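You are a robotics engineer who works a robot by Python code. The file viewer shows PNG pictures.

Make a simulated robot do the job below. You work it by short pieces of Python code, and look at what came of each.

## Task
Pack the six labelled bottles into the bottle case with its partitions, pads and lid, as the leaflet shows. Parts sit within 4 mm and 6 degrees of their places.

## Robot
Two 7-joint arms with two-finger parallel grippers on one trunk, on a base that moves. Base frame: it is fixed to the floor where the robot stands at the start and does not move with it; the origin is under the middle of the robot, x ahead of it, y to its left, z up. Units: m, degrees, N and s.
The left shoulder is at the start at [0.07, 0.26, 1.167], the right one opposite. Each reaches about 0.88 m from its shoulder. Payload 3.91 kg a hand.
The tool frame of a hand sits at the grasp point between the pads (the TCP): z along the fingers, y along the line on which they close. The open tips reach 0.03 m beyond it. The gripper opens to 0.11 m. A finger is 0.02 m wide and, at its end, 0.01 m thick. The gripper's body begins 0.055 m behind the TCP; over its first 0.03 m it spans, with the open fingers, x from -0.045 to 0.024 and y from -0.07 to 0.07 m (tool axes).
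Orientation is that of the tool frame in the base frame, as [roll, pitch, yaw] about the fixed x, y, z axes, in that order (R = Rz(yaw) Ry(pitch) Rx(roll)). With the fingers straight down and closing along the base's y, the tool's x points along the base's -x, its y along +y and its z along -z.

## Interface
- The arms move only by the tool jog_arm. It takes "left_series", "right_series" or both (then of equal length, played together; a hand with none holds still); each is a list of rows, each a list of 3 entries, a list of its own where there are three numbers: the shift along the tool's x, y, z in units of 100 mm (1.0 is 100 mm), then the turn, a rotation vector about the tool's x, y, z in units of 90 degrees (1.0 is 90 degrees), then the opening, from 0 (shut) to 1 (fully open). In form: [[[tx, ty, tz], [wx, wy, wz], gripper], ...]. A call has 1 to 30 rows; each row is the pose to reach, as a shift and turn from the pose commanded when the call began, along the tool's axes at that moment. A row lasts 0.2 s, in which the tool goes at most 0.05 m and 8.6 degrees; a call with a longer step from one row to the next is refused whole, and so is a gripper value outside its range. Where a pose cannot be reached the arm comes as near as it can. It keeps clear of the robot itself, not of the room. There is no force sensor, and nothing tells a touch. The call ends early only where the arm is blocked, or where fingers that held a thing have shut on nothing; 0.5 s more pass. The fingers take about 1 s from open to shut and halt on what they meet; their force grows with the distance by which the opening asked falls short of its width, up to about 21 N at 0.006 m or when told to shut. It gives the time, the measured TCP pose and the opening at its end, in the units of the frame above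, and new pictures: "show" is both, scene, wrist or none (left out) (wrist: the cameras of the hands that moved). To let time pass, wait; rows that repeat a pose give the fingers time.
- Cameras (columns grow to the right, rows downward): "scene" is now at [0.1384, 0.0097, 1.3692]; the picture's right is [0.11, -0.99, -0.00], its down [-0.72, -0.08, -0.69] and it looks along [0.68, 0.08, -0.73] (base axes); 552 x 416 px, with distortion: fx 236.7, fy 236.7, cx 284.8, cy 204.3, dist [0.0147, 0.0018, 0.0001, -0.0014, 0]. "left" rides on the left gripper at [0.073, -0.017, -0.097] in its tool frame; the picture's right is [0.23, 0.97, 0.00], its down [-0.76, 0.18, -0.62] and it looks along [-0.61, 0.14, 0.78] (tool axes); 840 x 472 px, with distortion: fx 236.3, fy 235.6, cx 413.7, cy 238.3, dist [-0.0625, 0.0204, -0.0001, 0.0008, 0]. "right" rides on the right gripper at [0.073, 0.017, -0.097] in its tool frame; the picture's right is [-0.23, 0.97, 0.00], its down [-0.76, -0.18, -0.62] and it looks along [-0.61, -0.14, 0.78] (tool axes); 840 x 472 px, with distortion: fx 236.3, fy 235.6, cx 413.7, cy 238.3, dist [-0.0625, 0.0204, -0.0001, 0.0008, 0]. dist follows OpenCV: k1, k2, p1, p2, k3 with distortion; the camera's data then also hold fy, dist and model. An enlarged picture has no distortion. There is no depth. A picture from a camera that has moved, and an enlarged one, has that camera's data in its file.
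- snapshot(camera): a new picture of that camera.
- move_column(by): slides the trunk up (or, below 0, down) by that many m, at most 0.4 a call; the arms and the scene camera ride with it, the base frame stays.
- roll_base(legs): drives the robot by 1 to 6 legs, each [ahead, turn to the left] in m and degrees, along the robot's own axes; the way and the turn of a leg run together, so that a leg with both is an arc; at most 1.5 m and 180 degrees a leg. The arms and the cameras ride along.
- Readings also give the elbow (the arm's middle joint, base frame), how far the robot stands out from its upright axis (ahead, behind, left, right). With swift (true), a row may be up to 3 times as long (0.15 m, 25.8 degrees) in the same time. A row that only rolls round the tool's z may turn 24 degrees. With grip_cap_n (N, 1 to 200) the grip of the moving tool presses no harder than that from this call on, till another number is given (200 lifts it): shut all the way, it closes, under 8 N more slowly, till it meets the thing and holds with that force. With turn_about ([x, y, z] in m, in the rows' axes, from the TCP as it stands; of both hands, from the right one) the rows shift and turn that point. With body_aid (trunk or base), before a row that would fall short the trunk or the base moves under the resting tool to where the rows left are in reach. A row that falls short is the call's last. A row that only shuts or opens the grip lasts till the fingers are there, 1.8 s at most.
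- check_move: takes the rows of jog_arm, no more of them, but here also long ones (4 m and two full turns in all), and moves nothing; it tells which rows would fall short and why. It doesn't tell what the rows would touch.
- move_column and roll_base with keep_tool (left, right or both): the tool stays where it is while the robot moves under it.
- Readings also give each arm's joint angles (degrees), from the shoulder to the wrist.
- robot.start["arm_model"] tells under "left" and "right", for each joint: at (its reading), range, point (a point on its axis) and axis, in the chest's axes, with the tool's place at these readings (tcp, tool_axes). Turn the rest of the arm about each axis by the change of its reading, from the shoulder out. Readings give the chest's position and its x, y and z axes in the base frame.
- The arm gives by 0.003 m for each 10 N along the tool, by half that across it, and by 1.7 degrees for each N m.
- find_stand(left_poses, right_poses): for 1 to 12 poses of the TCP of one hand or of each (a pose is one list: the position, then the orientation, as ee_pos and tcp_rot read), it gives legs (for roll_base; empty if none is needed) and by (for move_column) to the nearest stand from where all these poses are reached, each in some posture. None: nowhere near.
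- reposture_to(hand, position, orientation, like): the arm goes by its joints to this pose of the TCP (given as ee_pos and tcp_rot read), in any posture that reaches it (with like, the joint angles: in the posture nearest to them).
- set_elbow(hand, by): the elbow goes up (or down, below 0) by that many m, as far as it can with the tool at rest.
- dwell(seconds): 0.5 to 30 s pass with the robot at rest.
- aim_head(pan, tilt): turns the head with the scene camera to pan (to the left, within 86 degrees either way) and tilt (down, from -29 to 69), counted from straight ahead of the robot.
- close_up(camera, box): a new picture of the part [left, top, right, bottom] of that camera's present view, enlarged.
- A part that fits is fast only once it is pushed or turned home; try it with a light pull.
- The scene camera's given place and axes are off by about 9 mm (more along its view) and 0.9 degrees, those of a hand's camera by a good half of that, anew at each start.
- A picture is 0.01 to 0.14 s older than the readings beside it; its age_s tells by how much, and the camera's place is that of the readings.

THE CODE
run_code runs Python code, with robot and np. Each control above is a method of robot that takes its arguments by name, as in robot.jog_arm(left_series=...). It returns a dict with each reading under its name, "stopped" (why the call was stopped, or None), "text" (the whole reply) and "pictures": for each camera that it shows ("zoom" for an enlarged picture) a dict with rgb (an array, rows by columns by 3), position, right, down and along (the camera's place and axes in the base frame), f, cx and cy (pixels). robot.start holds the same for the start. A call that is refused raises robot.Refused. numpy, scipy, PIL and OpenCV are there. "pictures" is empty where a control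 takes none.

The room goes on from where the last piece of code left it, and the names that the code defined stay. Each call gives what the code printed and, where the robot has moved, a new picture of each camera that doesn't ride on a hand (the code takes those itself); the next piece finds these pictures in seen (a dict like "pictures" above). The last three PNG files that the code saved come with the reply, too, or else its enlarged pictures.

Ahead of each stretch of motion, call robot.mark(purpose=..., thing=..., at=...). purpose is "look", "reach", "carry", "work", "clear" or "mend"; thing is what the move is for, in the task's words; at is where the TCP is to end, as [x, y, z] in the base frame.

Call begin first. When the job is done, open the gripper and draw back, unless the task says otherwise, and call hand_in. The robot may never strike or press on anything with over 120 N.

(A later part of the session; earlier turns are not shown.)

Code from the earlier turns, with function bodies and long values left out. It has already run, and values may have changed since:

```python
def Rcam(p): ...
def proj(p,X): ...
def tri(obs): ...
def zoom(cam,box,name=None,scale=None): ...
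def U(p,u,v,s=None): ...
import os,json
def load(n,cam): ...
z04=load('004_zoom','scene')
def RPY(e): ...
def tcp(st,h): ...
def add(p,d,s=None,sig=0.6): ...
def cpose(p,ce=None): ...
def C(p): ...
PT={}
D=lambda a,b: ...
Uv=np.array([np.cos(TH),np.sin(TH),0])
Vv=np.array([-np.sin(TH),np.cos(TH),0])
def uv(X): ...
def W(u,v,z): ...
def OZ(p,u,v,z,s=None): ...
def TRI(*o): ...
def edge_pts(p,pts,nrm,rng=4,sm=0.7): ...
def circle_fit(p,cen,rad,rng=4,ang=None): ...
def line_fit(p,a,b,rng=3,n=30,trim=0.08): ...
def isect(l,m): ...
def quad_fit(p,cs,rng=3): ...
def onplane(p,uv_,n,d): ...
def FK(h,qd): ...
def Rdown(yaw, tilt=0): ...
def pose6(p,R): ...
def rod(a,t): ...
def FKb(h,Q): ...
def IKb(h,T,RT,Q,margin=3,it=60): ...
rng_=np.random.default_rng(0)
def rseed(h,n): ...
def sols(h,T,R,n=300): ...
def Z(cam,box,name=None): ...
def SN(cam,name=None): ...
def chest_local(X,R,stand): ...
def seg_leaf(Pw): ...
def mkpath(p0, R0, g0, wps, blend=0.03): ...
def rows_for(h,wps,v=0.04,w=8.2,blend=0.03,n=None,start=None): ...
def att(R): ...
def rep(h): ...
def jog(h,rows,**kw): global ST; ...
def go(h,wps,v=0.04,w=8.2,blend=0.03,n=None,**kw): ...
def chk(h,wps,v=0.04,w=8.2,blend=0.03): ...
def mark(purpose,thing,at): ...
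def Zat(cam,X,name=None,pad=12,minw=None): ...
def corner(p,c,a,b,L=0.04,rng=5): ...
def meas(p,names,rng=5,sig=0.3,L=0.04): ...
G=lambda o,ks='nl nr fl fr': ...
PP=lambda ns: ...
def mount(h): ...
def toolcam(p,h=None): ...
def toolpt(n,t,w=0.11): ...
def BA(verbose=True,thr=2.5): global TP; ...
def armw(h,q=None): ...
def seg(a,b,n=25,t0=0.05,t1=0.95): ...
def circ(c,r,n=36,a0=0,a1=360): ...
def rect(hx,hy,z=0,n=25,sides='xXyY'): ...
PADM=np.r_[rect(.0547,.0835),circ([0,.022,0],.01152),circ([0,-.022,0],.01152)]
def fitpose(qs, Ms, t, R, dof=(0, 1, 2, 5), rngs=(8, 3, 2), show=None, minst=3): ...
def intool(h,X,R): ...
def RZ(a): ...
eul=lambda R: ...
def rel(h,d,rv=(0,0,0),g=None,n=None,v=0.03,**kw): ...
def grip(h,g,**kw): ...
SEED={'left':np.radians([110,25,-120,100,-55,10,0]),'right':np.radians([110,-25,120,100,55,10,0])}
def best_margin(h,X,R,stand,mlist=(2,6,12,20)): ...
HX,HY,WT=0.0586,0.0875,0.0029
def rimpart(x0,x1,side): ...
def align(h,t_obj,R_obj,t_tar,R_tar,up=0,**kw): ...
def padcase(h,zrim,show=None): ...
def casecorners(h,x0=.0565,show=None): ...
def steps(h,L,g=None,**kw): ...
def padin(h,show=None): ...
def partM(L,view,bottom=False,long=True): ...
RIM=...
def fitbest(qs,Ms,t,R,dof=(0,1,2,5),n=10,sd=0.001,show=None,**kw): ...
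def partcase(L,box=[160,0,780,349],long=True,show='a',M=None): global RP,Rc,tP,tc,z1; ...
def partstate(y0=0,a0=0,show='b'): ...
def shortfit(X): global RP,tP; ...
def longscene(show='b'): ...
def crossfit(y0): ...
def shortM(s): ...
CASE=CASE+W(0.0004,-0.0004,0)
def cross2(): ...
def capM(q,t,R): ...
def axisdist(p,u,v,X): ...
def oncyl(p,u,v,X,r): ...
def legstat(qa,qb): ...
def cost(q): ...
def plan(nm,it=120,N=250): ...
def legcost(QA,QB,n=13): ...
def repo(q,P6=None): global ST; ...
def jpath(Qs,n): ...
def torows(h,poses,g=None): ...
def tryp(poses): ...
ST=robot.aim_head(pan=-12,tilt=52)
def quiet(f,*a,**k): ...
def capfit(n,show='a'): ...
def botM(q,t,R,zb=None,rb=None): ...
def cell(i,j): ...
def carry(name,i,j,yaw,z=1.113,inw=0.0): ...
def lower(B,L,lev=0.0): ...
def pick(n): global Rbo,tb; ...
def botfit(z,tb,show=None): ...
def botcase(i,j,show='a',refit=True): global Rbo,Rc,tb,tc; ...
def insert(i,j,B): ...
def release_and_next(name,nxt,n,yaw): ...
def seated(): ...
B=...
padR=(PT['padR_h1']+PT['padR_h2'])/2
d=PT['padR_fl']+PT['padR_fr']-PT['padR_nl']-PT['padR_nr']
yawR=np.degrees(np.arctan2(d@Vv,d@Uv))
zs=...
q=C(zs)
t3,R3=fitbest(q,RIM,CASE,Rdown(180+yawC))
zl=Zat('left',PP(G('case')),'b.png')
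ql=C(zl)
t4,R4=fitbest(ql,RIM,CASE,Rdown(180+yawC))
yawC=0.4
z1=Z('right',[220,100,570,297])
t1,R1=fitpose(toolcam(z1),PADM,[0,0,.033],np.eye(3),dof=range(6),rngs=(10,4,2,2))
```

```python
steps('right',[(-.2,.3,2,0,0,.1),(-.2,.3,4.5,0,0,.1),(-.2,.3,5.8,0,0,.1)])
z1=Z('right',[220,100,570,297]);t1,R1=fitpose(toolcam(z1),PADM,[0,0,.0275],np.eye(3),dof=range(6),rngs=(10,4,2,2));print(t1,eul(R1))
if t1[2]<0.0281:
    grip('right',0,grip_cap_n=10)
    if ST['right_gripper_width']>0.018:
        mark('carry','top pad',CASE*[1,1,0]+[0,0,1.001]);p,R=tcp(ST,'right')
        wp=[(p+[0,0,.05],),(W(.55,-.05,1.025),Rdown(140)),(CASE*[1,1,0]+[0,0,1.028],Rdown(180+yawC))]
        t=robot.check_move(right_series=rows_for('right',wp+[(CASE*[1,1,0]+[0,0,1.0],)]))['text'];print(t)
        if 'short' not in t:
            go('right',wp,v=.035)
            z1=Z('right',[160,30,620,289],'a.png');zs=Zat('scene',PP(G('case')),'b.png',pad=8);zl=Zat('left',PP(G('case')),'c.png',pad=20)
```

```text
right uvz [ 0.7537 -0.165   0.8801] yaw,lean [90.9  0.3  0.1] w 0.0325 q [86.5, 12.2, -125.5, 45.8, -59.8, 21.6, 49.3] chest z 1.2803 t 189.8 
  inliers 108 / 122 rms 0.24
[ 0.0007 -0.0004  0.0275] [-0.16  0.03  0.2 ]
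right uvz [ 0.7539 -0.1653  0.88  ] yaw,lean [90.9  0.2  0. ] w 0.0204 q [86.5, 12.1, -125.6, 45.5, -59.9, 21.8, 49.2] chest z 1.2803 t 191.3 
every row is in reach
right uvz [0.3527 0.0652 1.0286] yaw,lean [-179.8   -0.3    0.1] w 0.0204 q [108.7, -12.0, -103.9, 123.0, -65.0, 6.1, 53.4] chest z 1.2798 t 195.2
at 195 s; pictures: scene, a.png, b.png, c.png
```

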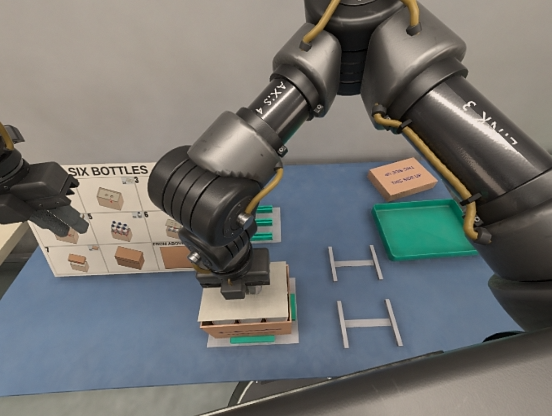

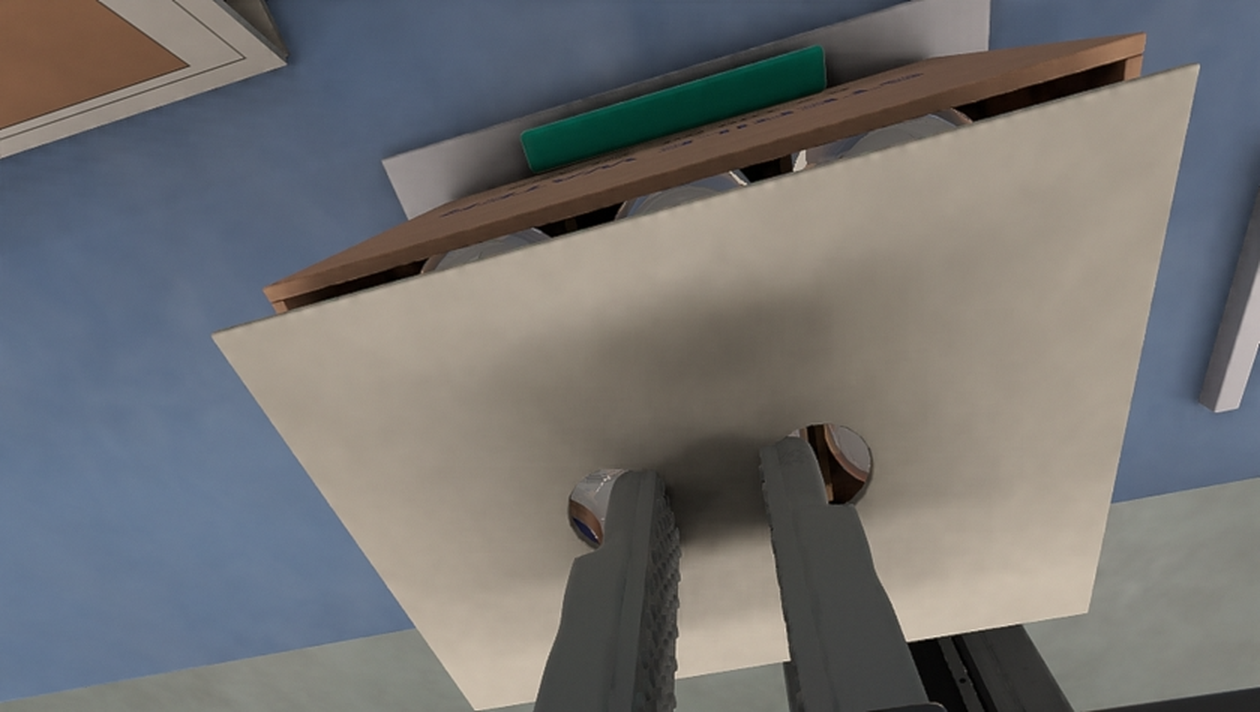

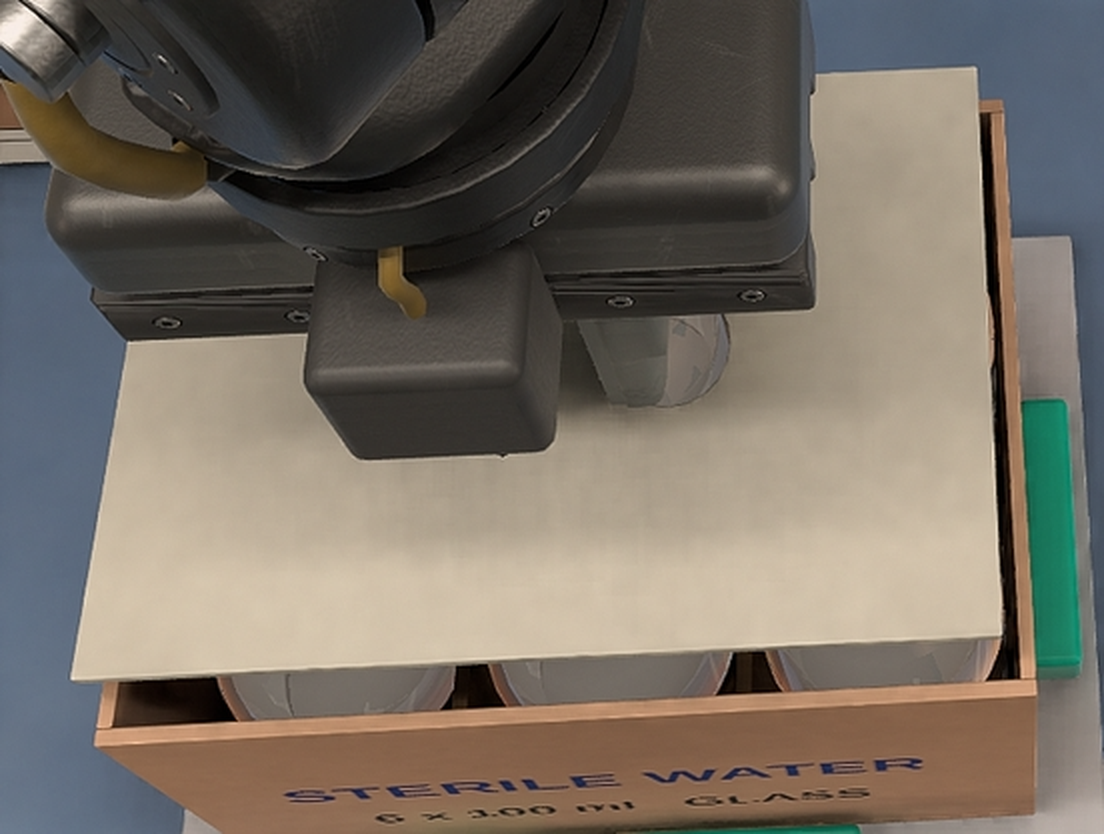

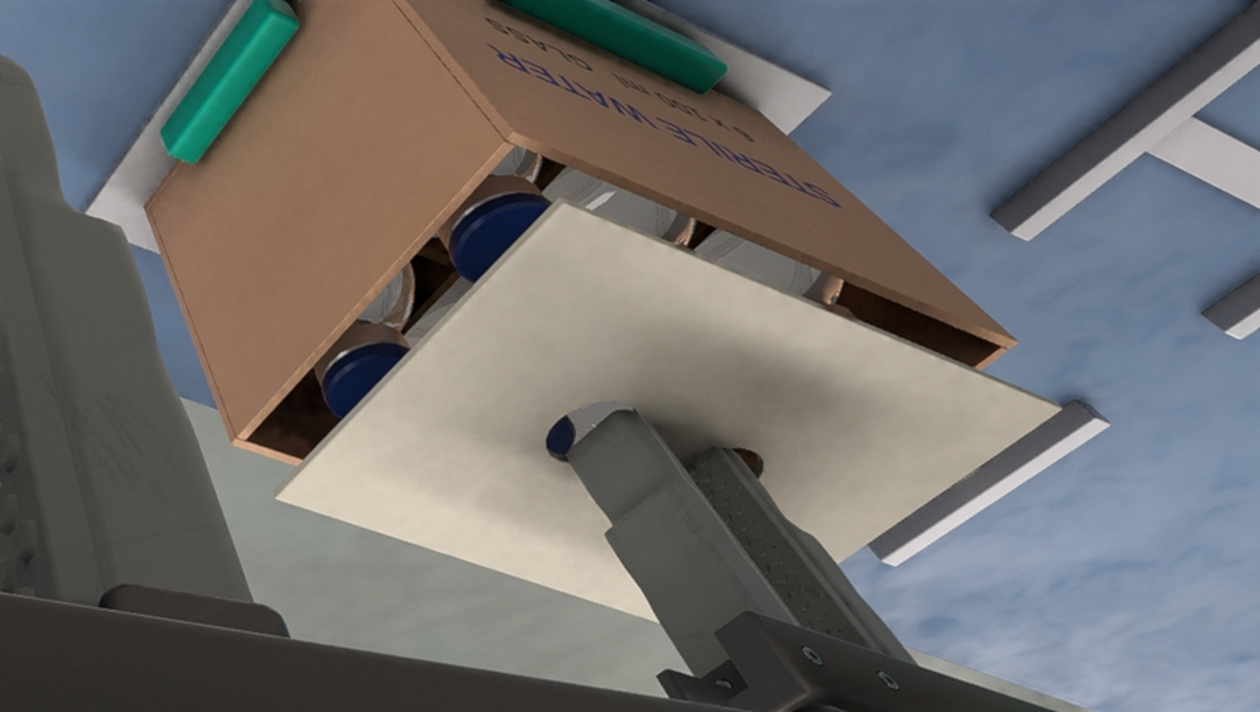

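```python
def incase(z,M,dof=(0,1,2,5),show=None):
    q=C(z);t,R=fitbest(q,M,CASE,Rdown(180+yawC),dof=dof,n=8,show=show,minst=2);q=dict(q);Mx=R.T@Rcam(q)
    q.update(position=R.T@(q['position']-t),right=Mx[:,0],down=Mx[:,1],along=Mx[:,2]);return q
def vert(sx,sy,z0=0): return seg([sx*HX,sy*HY,z0],[sx*HX,sy*HY,.12],20)
def padoff(z0):
    z1=Z('right',[160,30,620,289]);zs=Zat('scene',PP(G('case')),pad=8);zl=Zat('left',PP(G('case')),pad=20)
    qs=[incase(z1,np.r_[rimpart(.054,.058,'X'),vert(1,1),vert(1,-1)]),incase(zs,np.r_[rect(HX,HY,sides='xY'),rect(HX-WT,HY-WT,sides='xY'),vert(-1,-1),vert(-1,1)]),incase(zl,np.r_[rect(HX,HY,sides='Xy'),rect(HX-WT,HY-WT,sides='Xy'),vert(1,1),vert(-1,-1)])]
    Ms=[np.r_[rect(.0547,.0835,0,sides='xyY'),rect(.0547,.0835,.0025,sides='X')],rect(.0547,.0835,0.0005,sides='xyY'),np.r_[rect(.0547,.0835,0,sides='xY'),rect(.0547,.0835,.0025,sides='Xy')]]
    t,R=fitpose(qs,Ms,[0,0,z0],np.eye(3),dof=range(6),rngs=(8,4,2,2),show='abc');print('pad in case',(t*1e3).round(2),eul(R));return t,R
t,R=padoff(-0.024)
```

```text
inliers 110 / 127 rms 0.27
  inliers 119 / 133 rms 0.22
  inliers 116 / 140 rms 0.26
  inliers 164 / 250 rms 0.26
pad in case [  0.95  -1.61 -25.14] [ 0.14 -0.11  0.31]
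at 195 s; pictures: a.png, b.png, c.png
```

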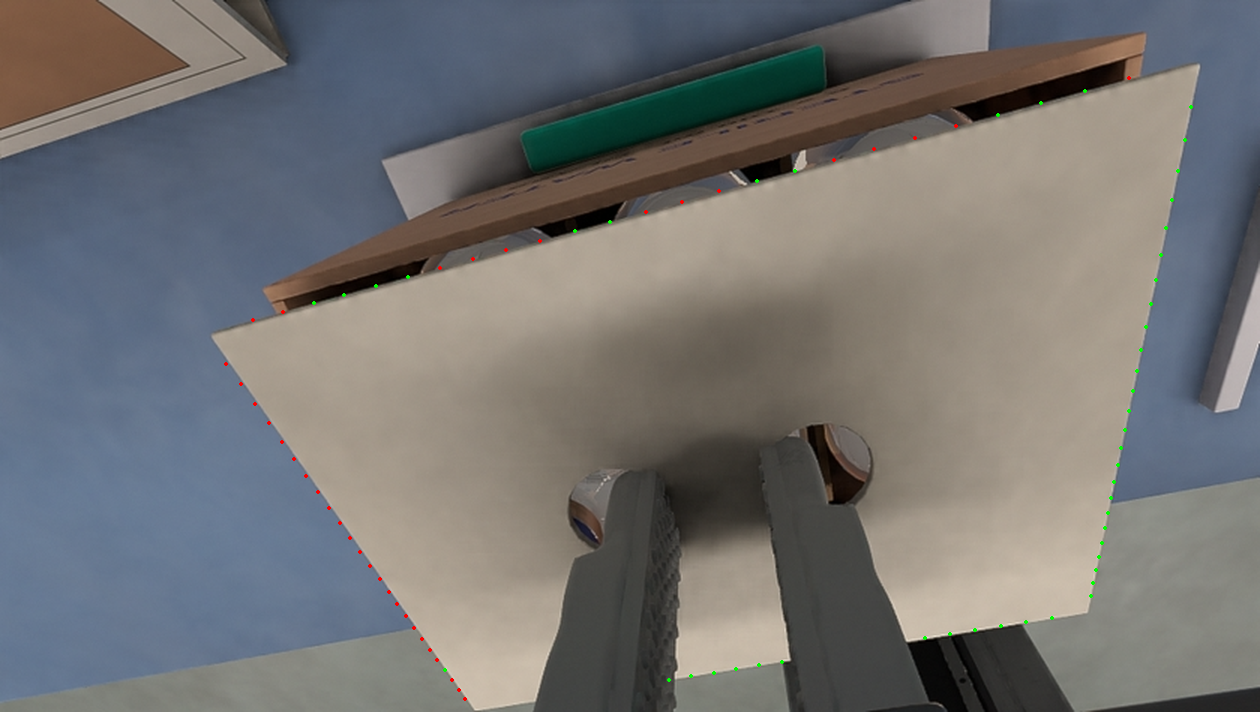

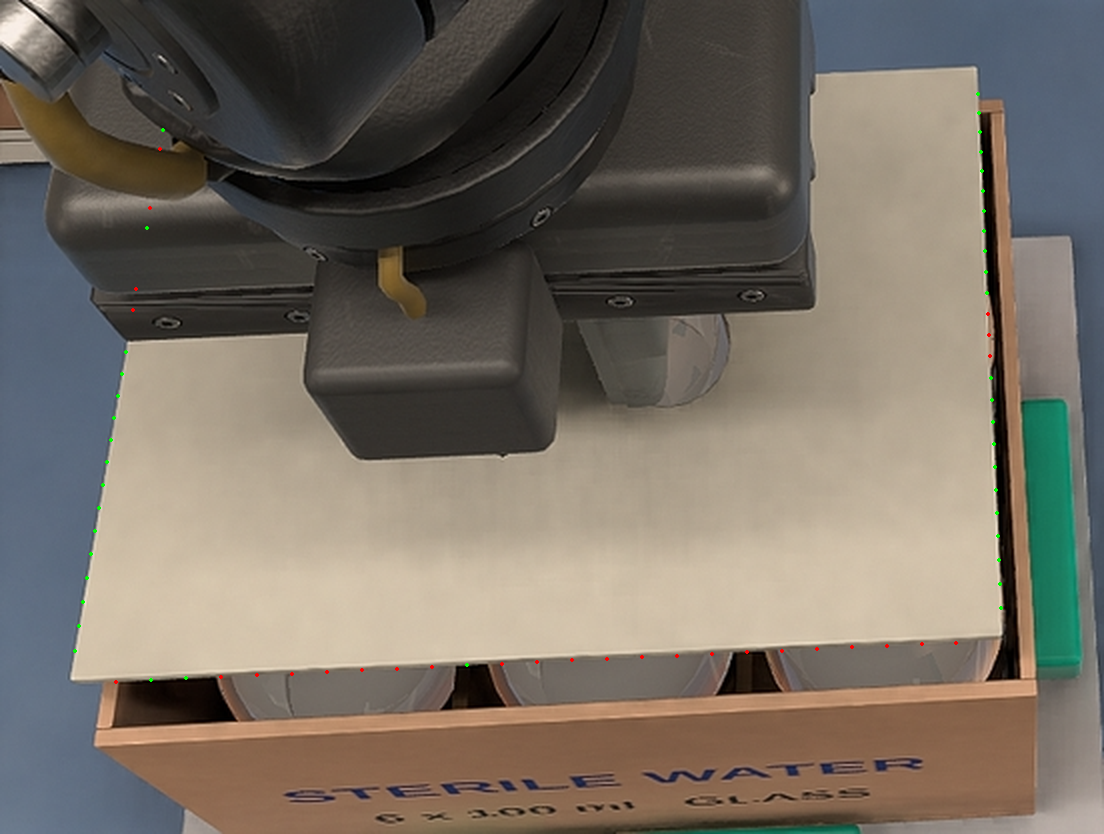

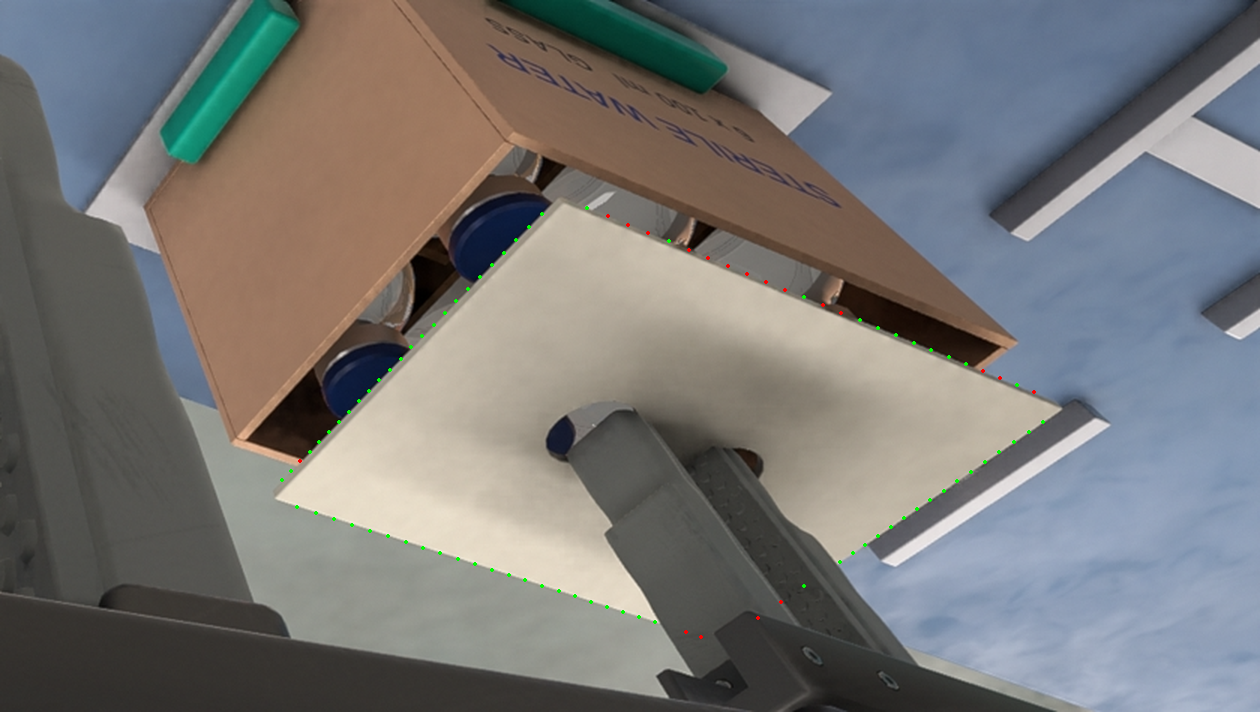

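```python
steps('right',[(-.6,1,5,-.1,.05,-.2),(-.9,1.5,14,-.1,.05,-.3),(-.9,1.5,19,-.1,.05,-.3)])
t,R=padoff(-0.006)
```

```text
right uvz [0.3518 0.0655 1.0089] yaw,lean [-179.3    0.3    0. ] w 0.0204 q [106.5, -13.0, -106.1, 122.6, -64.9, 3.1, 52.9] chest z 1.2798 t 196.4 
  inliers 104 / 125 rms 0.32
  inliers 119 / 134 rms 0.22
  inliers 138 / 140 rms 0.3
  inliers 154 / 251 rms 0.3
pad in case [ 0.68 -0.64 -5.88] [-0.22 -0.15 -0.32]
at 196 s; pictures: scene, a.png, b.png, c.png
```

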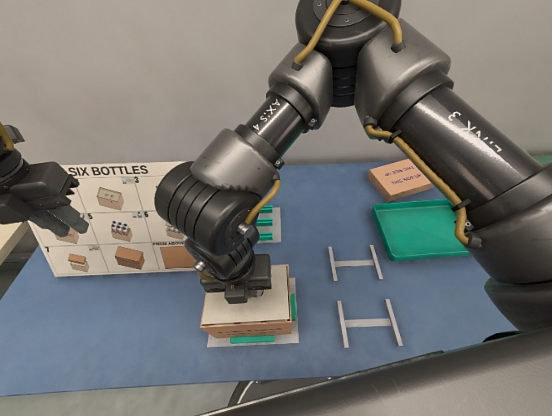

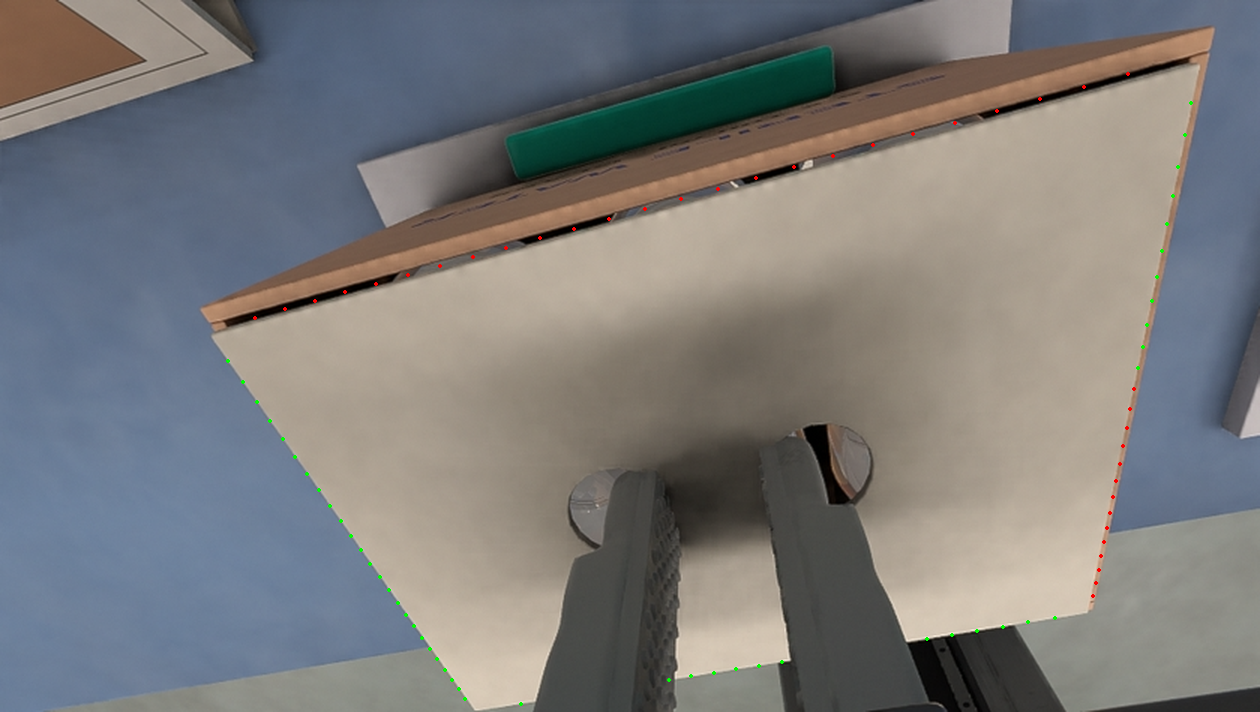

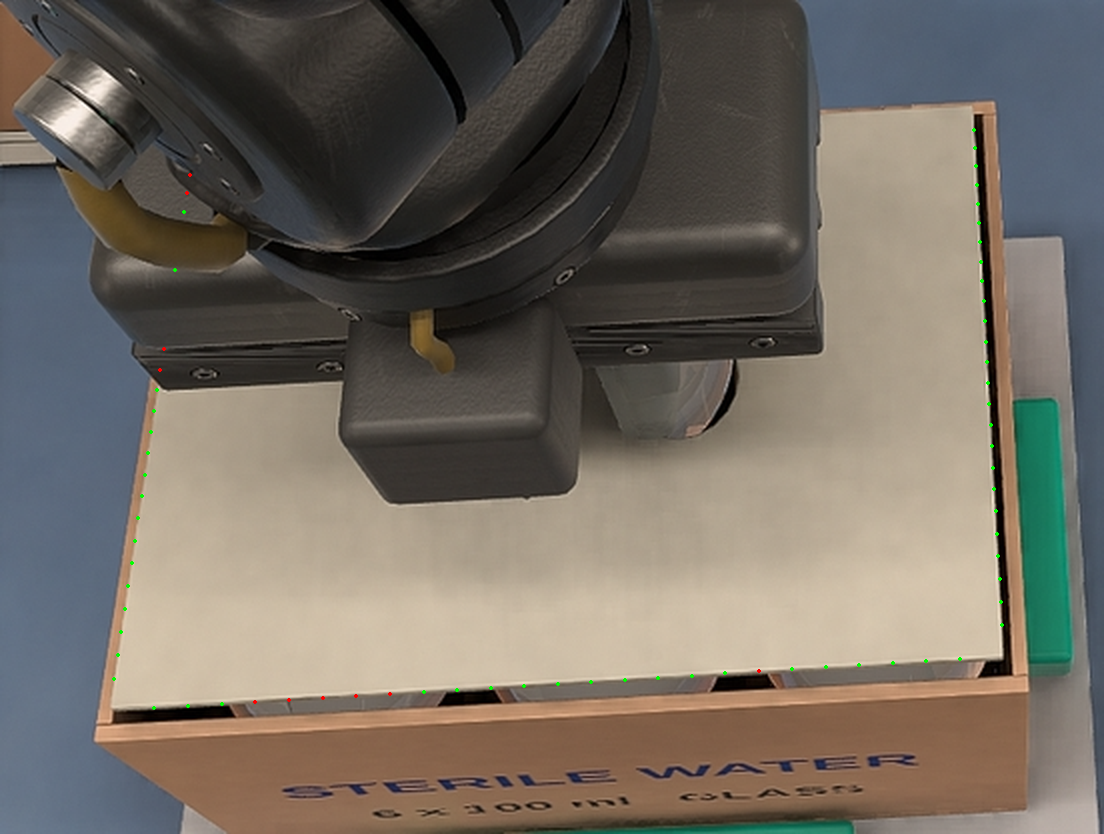

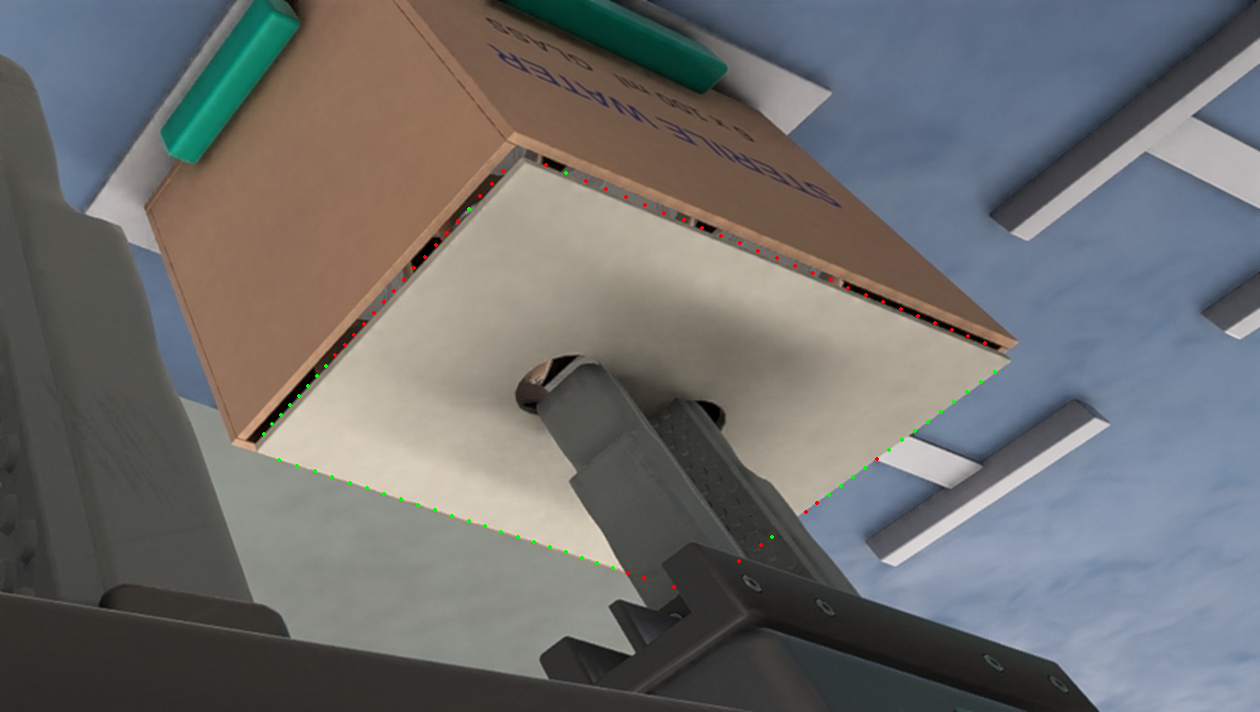

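```python
tp,Rp=fitpose(toolcam(z1),np.r_[rect(.0547,.0835,0,sides='xyY'),rect(.0547,.0835,.0025,sides='X')],[.0005,0,.0275],np.eye(3),dof=range(6),rngs=(5,3,2));print(tp,eul(Rp))
tc,Rc=casecorners('right',show='a');print(tc,eul(Rc));print(Rc.T@(tp-tc)*1e3,eul(Rc.T@Rp))
```

```text
inliers 75 / 88 rms 0.12
[ 0.0006 -0.      0.0274] [0.03 0.03 0.09]
readings [0.0005 0.0007 0.032 ]
  inliers 53 / 70 rms 0.21
[0.0007 0.0004 0.033 ] [-0.   -0.3   0.25]
[-0.1511 -0.4823 -5.5576] [ 0.03  0.33 -0.17]
at 196 s; pictures: a.png
```

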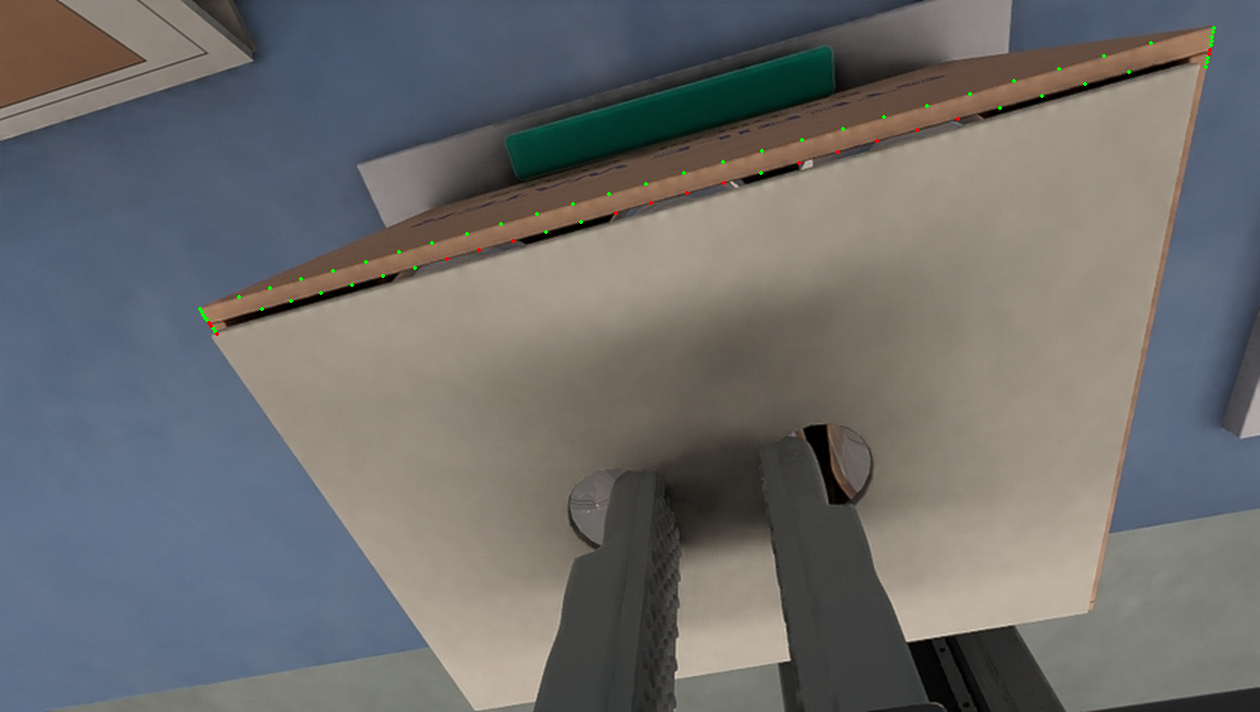

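```python
steps('right',[(-.1,.5,1.5,0,0,.1),(-.1,.5,4,0,0,.1),(-.1,.5,7,0,0,.1),(-.1,.5,9,0,0,.1)])
z1=Z('right',[140,20,660,312]);q=toolcam(z1);t,R=intool('right',CASE,Rdown(180+yawC))
tc,Rc=fitbest(q,rect(HX,HY),t,R);print(tc,eul(Rc))
HOLR=np.r_[circ([0,.022,0],.01152,24,0,160),circ([0,-.022,0],.01152,18,230,360)]
t1,R1=fitpose(q,np.r_[HOLR,rect(.0547,.0835,sides='xyY')],tp,Rp,dof=range(6),rngs=(3,2,2),show='a');print(t1,eul(R1));print(Rc.T@(t1-tc)*1e3,eul(Rc.T@R1))
zl=Zat('left',PP(G('case')),'c.png',pad=12)
```

```text
right uvz [0.3531 0.0649 1.0016] yaw,lean [-179.3    0.2    0.1] w 0.0204 q [105.4, -13.1, -107.1, 122.3, -64.8, 1.9, 52.4] chest z 1.2799 t 197.5 
  inliers 88 / 91 rms 0.22
[ 0.0008 -0.0003  0.0248] [-0.1  -0.2   0.29]
  inliers 93 / 107 rms 0.2
[ 0.0009 -0.0002  0.0273] [-0.07 -0.12  0.13]
[0.1048 0.0803 2.5038] [ 0.03  0.08 -0.15]
at 198 s; pictures: scene, a.png, c.png
```

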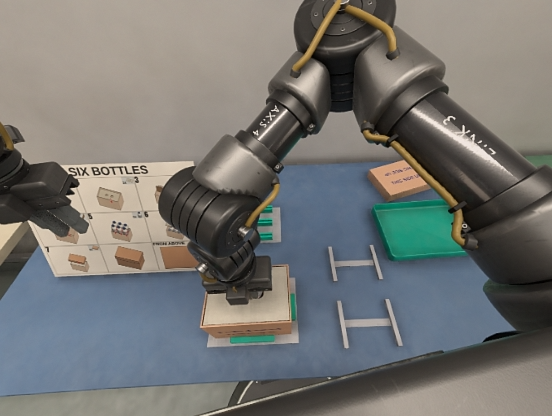

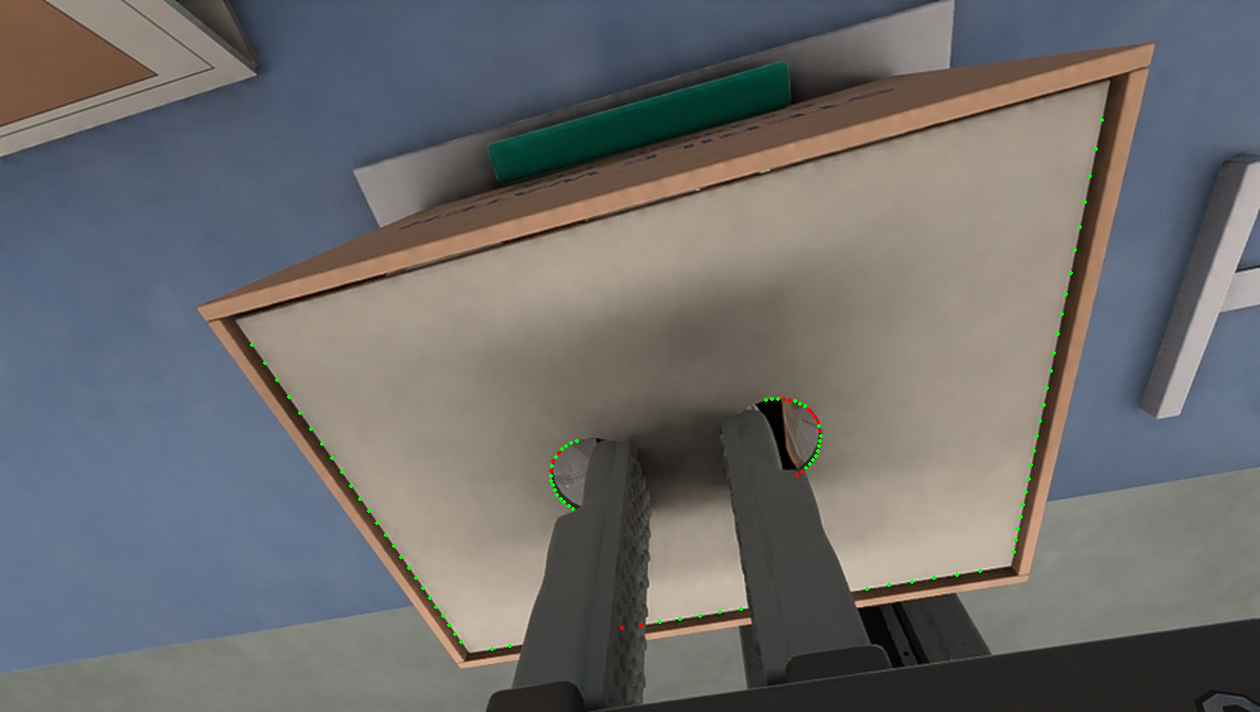

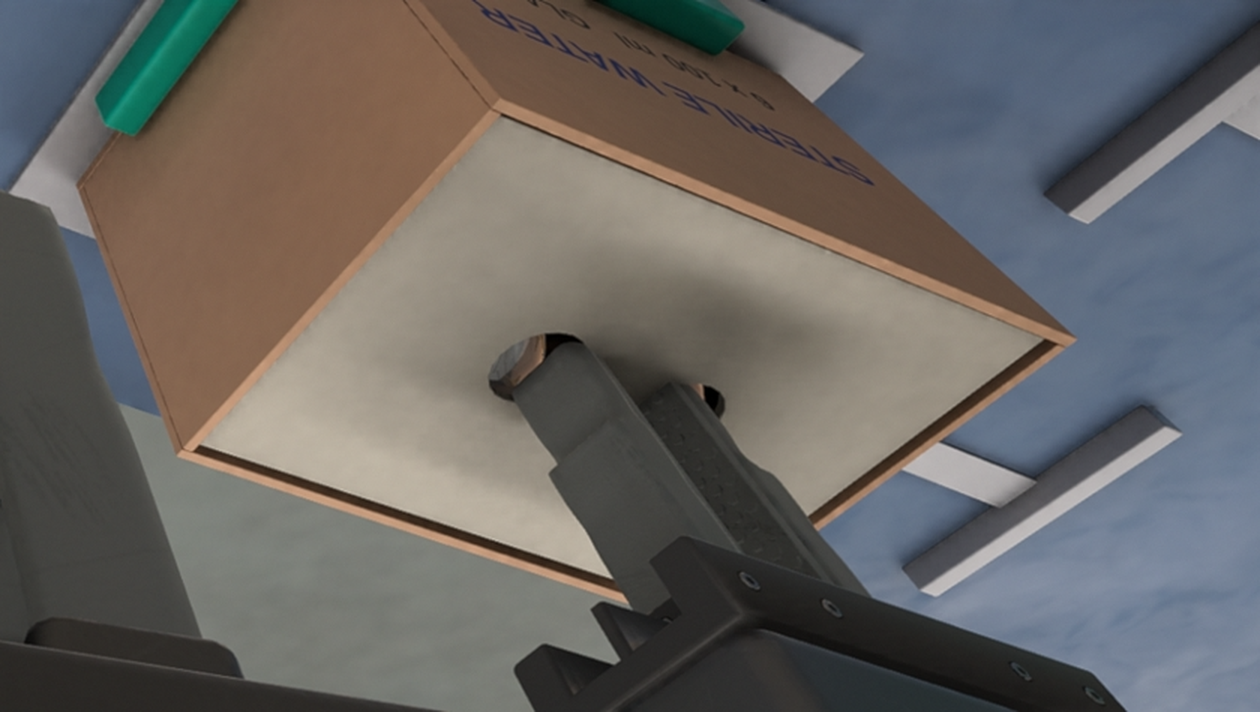

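```python
zt=Z('scene',[355,145,505,270],'a.png')
print([uv(OZ(z04,*x,0.876)) for x in [(200,405),(640,331),(188,420),(352,715),(970,590)]])
def lidposes(u,v,yaw,z,gap=0.0):
    d=RZ(yaw)@Vv*(0.092+0.0098+gap);c=W(u,v,z);return ('left',c+d,270+yaw),('right',c-d,90+yaw)
def best2(h,X,R,stand,mlist=(2,5,8,12)):
    T,Rl,o,Rb=chest_local(X,R,stand);res=-1;cl=0;qq=None
    for m in mlist:
        sd=SEED[h]+rng_.normal(0,.35,(14,7));sd[:,6]+=rng_.normal(0,.8,14)
        Q,e,P=IKb(h,np.tile(T,(14,1)),Rl,sd,margin=m,it=30);k=(e<5e-4)&(Q[:,2]<0)
        if not k.any(): break
        res=m;cl=np.median([seg_leaf(p@Rb.T+o) for p in P[k]]);qq=np.degrees(Q[k][0]).round(0)
    return res,round(float(cl),3),qq
for z in (1.12,1.17,1.22,1.28):
    st=(.0575,-.0185,9.6,z);f=lambda h,X,y: best2(h,X,Rdown(y),st)
    print(z,'push start',f(*lidposes(.7594,-.4329,17,.888,.015)[1]),'case',[f(*p)[0] for zz in (.985,1.035) for p in lidposes(.352,.065,0,zz)])
    for c in ((.735,-.10,17),(.70,-.12,10),(.68,-.125,0),(.74,-.06,10),(.75,-.02,10)): print('    ',c,f(*lidposes(*c,.888)[0]))
```

```text
[array([ 0.6493, -0.3103,  0.876 ]), array([ 0.6563, -0.5284,  0.876 ]), array([ 0.6409, -0.3016,  0.876 ]), array([ 0.4723, -0.3046,  0.876 ]), array([ 0.4821, -0.5701,  0.876 ])]
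1.12 push start (-1, 0.0, None) case [-1, 2, 2, 5]
     (0.735, -0.1, 17) (-1, 0.0, None)
     (0.7, -0.12, 10) (-1, 0.0, None)
     (0.68, -0.125, 0) (-1, 0.0, None)
     (0.74, -0.06, 10) (-1, 0.0, None)
     (0.75, -0.02, 10) (-1, 0.0, None)
1.17 push start (-1, 0.0, None) case [-1, 2, -1, 2]
     (0.735, -0.1, 17) (-1, 0.0, None)
     (0.7, -0.12, 10) (-1, 0.0, None)
     (0.68, -0.125, 0) (-1, 0.0, None)
     (0.74, -0.06, 10) (-1, 0.0, None)
     (0.75, -0.02, 10) (-1, 0.0, None)
1.22 push start (-1, 0.0, None) case [-1, 2, -1, 2]
     (0.735, -0.1, 17) (-1, 0.0, None)
     (0.7, -0.12, 10) (-1, 0.0, None)
     (0.68, -0.125, 0) (-1, 0.0, None)
     (0.74, -0.06, 10) (-1, 0.0, None)
     (0.75, -0.02, 10) (-1, 0.0, None)
1.28 push start (-1, 0.0, None) case [2, 5, -1, 2]
     (0.735, -0.1, 17) (-1, 0.0, None)
     (0.7, -0.12, 10) (-1, 0.0, None)
     (0.68, -0.125, 0) (-1, 0.0, None)
     (0.74, -0.06, 10) (-1, 0.0, None)
     (0.75, -0.02, 10) (-1, 0.0, None)
at 198 s; pictures: a.png
```

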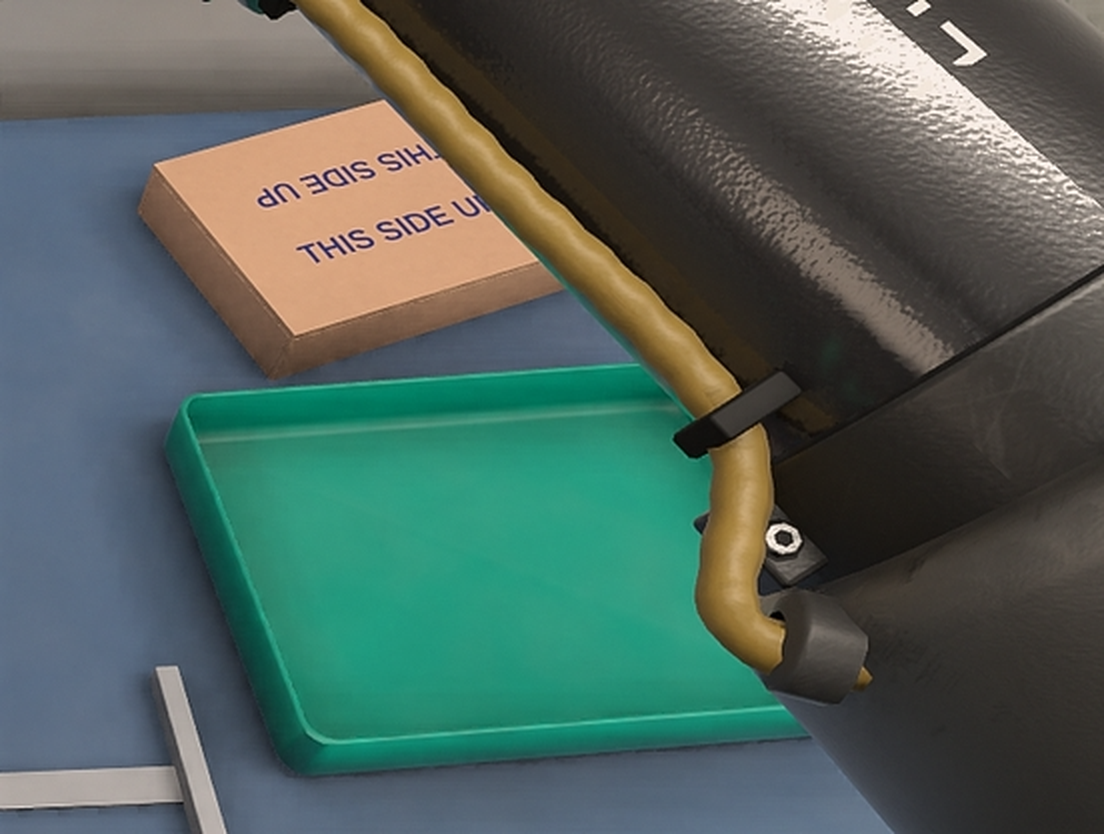

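```python
for hd in (9.6,5,0,-5):
    f=lambda z,h,X,y: best2(h,X,Rdown(y),(.0575,-.0185,hd,z))[:2]
    print('heading',hd)
    for z in (1.33,1.38,1.42): print('  case',z,[f(z,*p)[0] for zz in (.985,1.03) for p in lidposes(.352,.065,0,zz)])
    for z in (1.2,1.28): print('  pick',z,[f(z,*lidposes(*c,.89)[0]) for c in ((.60,-.112,0),(.65,-.112,0),(.70,-.112,5),(.74,-.08,10))],[f(z,*lidposes(*c,.89)[1])[0] for c in ((.60,-.112,0),(.74,-.08,10))])
```

```text
heading 9.6
  case 1.33 [5, 8, 2, 5]
  case 1.38 [12, 12, 8, 8]
  case 1.42 [12, 12, 12, 12]
  pick 1.2 [(5, 0.165), (-1, 0.0), (-1, 0.0), (-1, 0.0)] [12, 12]
  pick 1.28 [(2, 0.174), (-1, 0.0), (-1, 0.0), (-1, 0.0)] [12, 12]
heading 5
  case 1.33 [2, 12, -1, 8]
  case 1.38 [8, 12, 2, 12]
  case 1.42 [12, 12, 8, 12]
  pick 1.2 [(12, 0.153), (5, 0.155), (-1, 0.0), (-1, 0.0)] [12, 12]
  pick 1.28 [(8, 0.161), (2, 0.173), (-1, 0.0), (-1, 0.0)] [12, 12]
heading 0
  case 1.33 [-1, 12, -1, 12]
  case 1.38 [5, 12, -1, 12]
  case 1.42 [8, 12, 5, 12]
  pick 1.2 [(12, 0.139), (12, 0.139), (8, 0.155), (5, 0.146)] [12, 2]
  pick 1.28 [(12, 0.153), (12, 0.153), (2, 0.179), (-1, 0.0)] [12, -1]
heading -5
  case 1.33 [-1, 12, -1, 12]
  case 1.38 [2, 12, -1, 12]
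  case 1.42 [8, 12, -1, 12]
  pick 1.2 [(12, 0.124), (12, 0.136), (12, 0.134), (12, 0.122)] [12, -1]
  pick 1.28 [(12, 0.136), (12, 0.142), (12, 0.155), (12, 0.145)] [12, -1]
at 198 s; pictures: none, as the robot has not moved
```

```python
Rw=[p for p in [load(f[:-5],'right') for f in sorted(os.listdir('pics')) if f.endswith('_right.json')] if abs(p['position'][2]-1.268)<.004 and uv(p['position'])[0]>.4][0]
print('wall foot',uv(OZ(Rw,500,250,0)),uv(OZ(Rw,500,260,0)))
LID=PP(G('lid')).mean(0);d=PT['lid_nl']+PT['lid_fl']-PT['lid_nr']-PT['lid_fr'];yawD=np.degrees(np.arctan2(-d@Uv,d@Vv));print(uv(LID),yawD)
def pushpose(u,v,yaw,tilt,gap=0,up=0):
    E=W(u,v,.8855+up)-RZ(yaw)@Vv*(0.092+gap);R=Rdown(90+yaw,tilt);return E-R@[-.0098,0,.006],R
u0,v0=uv(LID)[:2]
for tilt in (15,20,25,30):
    print(tilt,[best2('right',*pushpose(u0,v0,yawD,tilt,.012,up),(.0575,-.0185,9.6,1.28))[::2] for up in (0,.05)],uv(pushpose(u0,v0,yawD,tilt,.012)[0]))
for c in ((.665,-.122,17),(.68,-.12,17)):
    print([best2(h,X,Rdown(y),(.0575,-.0185,2,1.28)) for h,X,y in lidposes(*c,.89)])
print([best2(h,X,Rdown(y),(.0575,-.0185,2,1.425)) for zz in (1.03,.985) for h,X,y in lidposes(.352,.065,0,zz)])
```

```text
wall foot [ 0.8779 -0.9553  0.    ] [ 0.9161 -0.9656  0.    ]
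[ 0.7594 -0.4329  0.8855] 17.13377803893935
15 [(-1, None), (-1, None)] [ 0.7924 -0.5399  0.8938]
20 [(-1, None), (-1, None)] [ 0.7922 -0.5391  0.8945]
25 [(-1, None), (12, array([  85.,   29., -135.,   20.,  -62.,   17.,   -4.]))] [ 0.7919 -0.5384  0.8951]
30 [(8, array([  77.,   25., -139.,   13.,  -57.,   17.,    1.])), (12, array([  88.,   31., -135.,   31.,  -62.,    7.,    3.]))] [ 0.7917 -0.5375  0.8956]
[(8, 0.166, array([  85.,  -14., -117.,   48.,  -67.,   14.,   81.])), (12, 0.399, array([  83.,   16., -106.,   57.,  -71.,    4.,   27.]))]
[(5, 0.171, array([  91.,  -18., -137.,   50.,  -50.,   29.,   94.])), (12, 0.397, array([  90.,   11., -128.,   56.,  -57.,   20.,   36.]))]
[(5, 0.282, array([  97.,    8., -141.,  137.,  -46.,  -29.,  112.])), (12, 0.359, array([  88.,   -8., -120.,  123.,  -66.,  -18.,  129.])), (12, 0.253, array([  81.,   17., -128.,  130.,  -62.,  -32.,  106.])), (12, 0.341, array([  77.,   -5., -118.,  116.,  -72.,  -23.,  122.]))]
at 198 s; pictures: none, as the robot has not moved
```

```python
for tilt in (20,25,28): print(tilt,[best2('right',*pushpose(u0,v0,yawD,tilt,.014,up),(.0575,-.0185,9.6,1.2))[::2] for up in (0,.04)])
TL=26
p,R=tcp(ST,'right');mark('clear','top pad',p+[0,0,.04]);grip('right',0.03/0.11)
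Xh,Rh=pushpose(u0,v0,yawD,TL,.014,.115)
mark('reach','lid',pushpose(u0,v0,yawD,TL)[0]);p,R=tcp(ST,'right')
wp=[(p+[0,0,.04],),(W(.55,-.2,1.035),Rdown(145,8),0.075/.11),(Xh,Rh)]
t=robot.check_move(right_series=rows_for('right',wp,v=.045))['text'];print(t)
if 'short' not in t:
    go('right',wp,v=.045,blend=.02)
    zs=Zat('scene',PP(G('case')),pad=8);q=C(zs);t3,R3=fitbest(q,rect(HX,HY),CASE,Rdown(180+yawC));print('scene case',uv(t3),att(R3))
    t1,R1=fitpose(q,PADM,t3-[0,0,.003],R3,rngs=(2,2),show='a');print('top pad',(R3.T@(t1-t3)*1e3).round(1),eul(R3.T@R1))
    SN('right','b.png')
```

```text
20 [(-1, None), (2, array([  92.,   28., -144.,   17.,  -67.,   31.,   -8.]))]
25 [(12, array([  90.,   31., -135.,   26.,  -65.,   15.,   -3.])), (12, array([  96.,   33., -135.,   30.,  -68.,   13.,   -4.]))]
28 [(12, array([  89.,   33., -122.,   26.,  -69.,    1.,   -9.])), (12, array([  97.,   34., -135.,   35.,  -68.,    8.,   -1.]))]
right uvz [0.3521 0.0642 0.9999] yaw,lean [-179.4    0.2    0.1] w 0.0303 q [105.2, -13.0, -107.2, 122.4, -64.8, 1.7, 52.5] chest z 1.2798 t 198.1 
every row is in reach
right uvz [ 0.7912 -0.5417  1.0114] yaw,lean [107.09   6.87 -24.26] w 0.0763 q [96.1, 32.7, -137.6, 32.3, -67.1, 13.4, -2.0] chest z 1.2782 t 202.6 
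  inliers 100 / 100 rms 0.24
scene case [0.3516 0.0648 0.9783] [-179.5473    0.        0.    ]
  inliers 171 / 172 rms 0.16
top pad [ 1.2 -0.1  4. ] [ 0.    0.   -0.11]
at 203 s; pictures: scene, a.png, b.png
```

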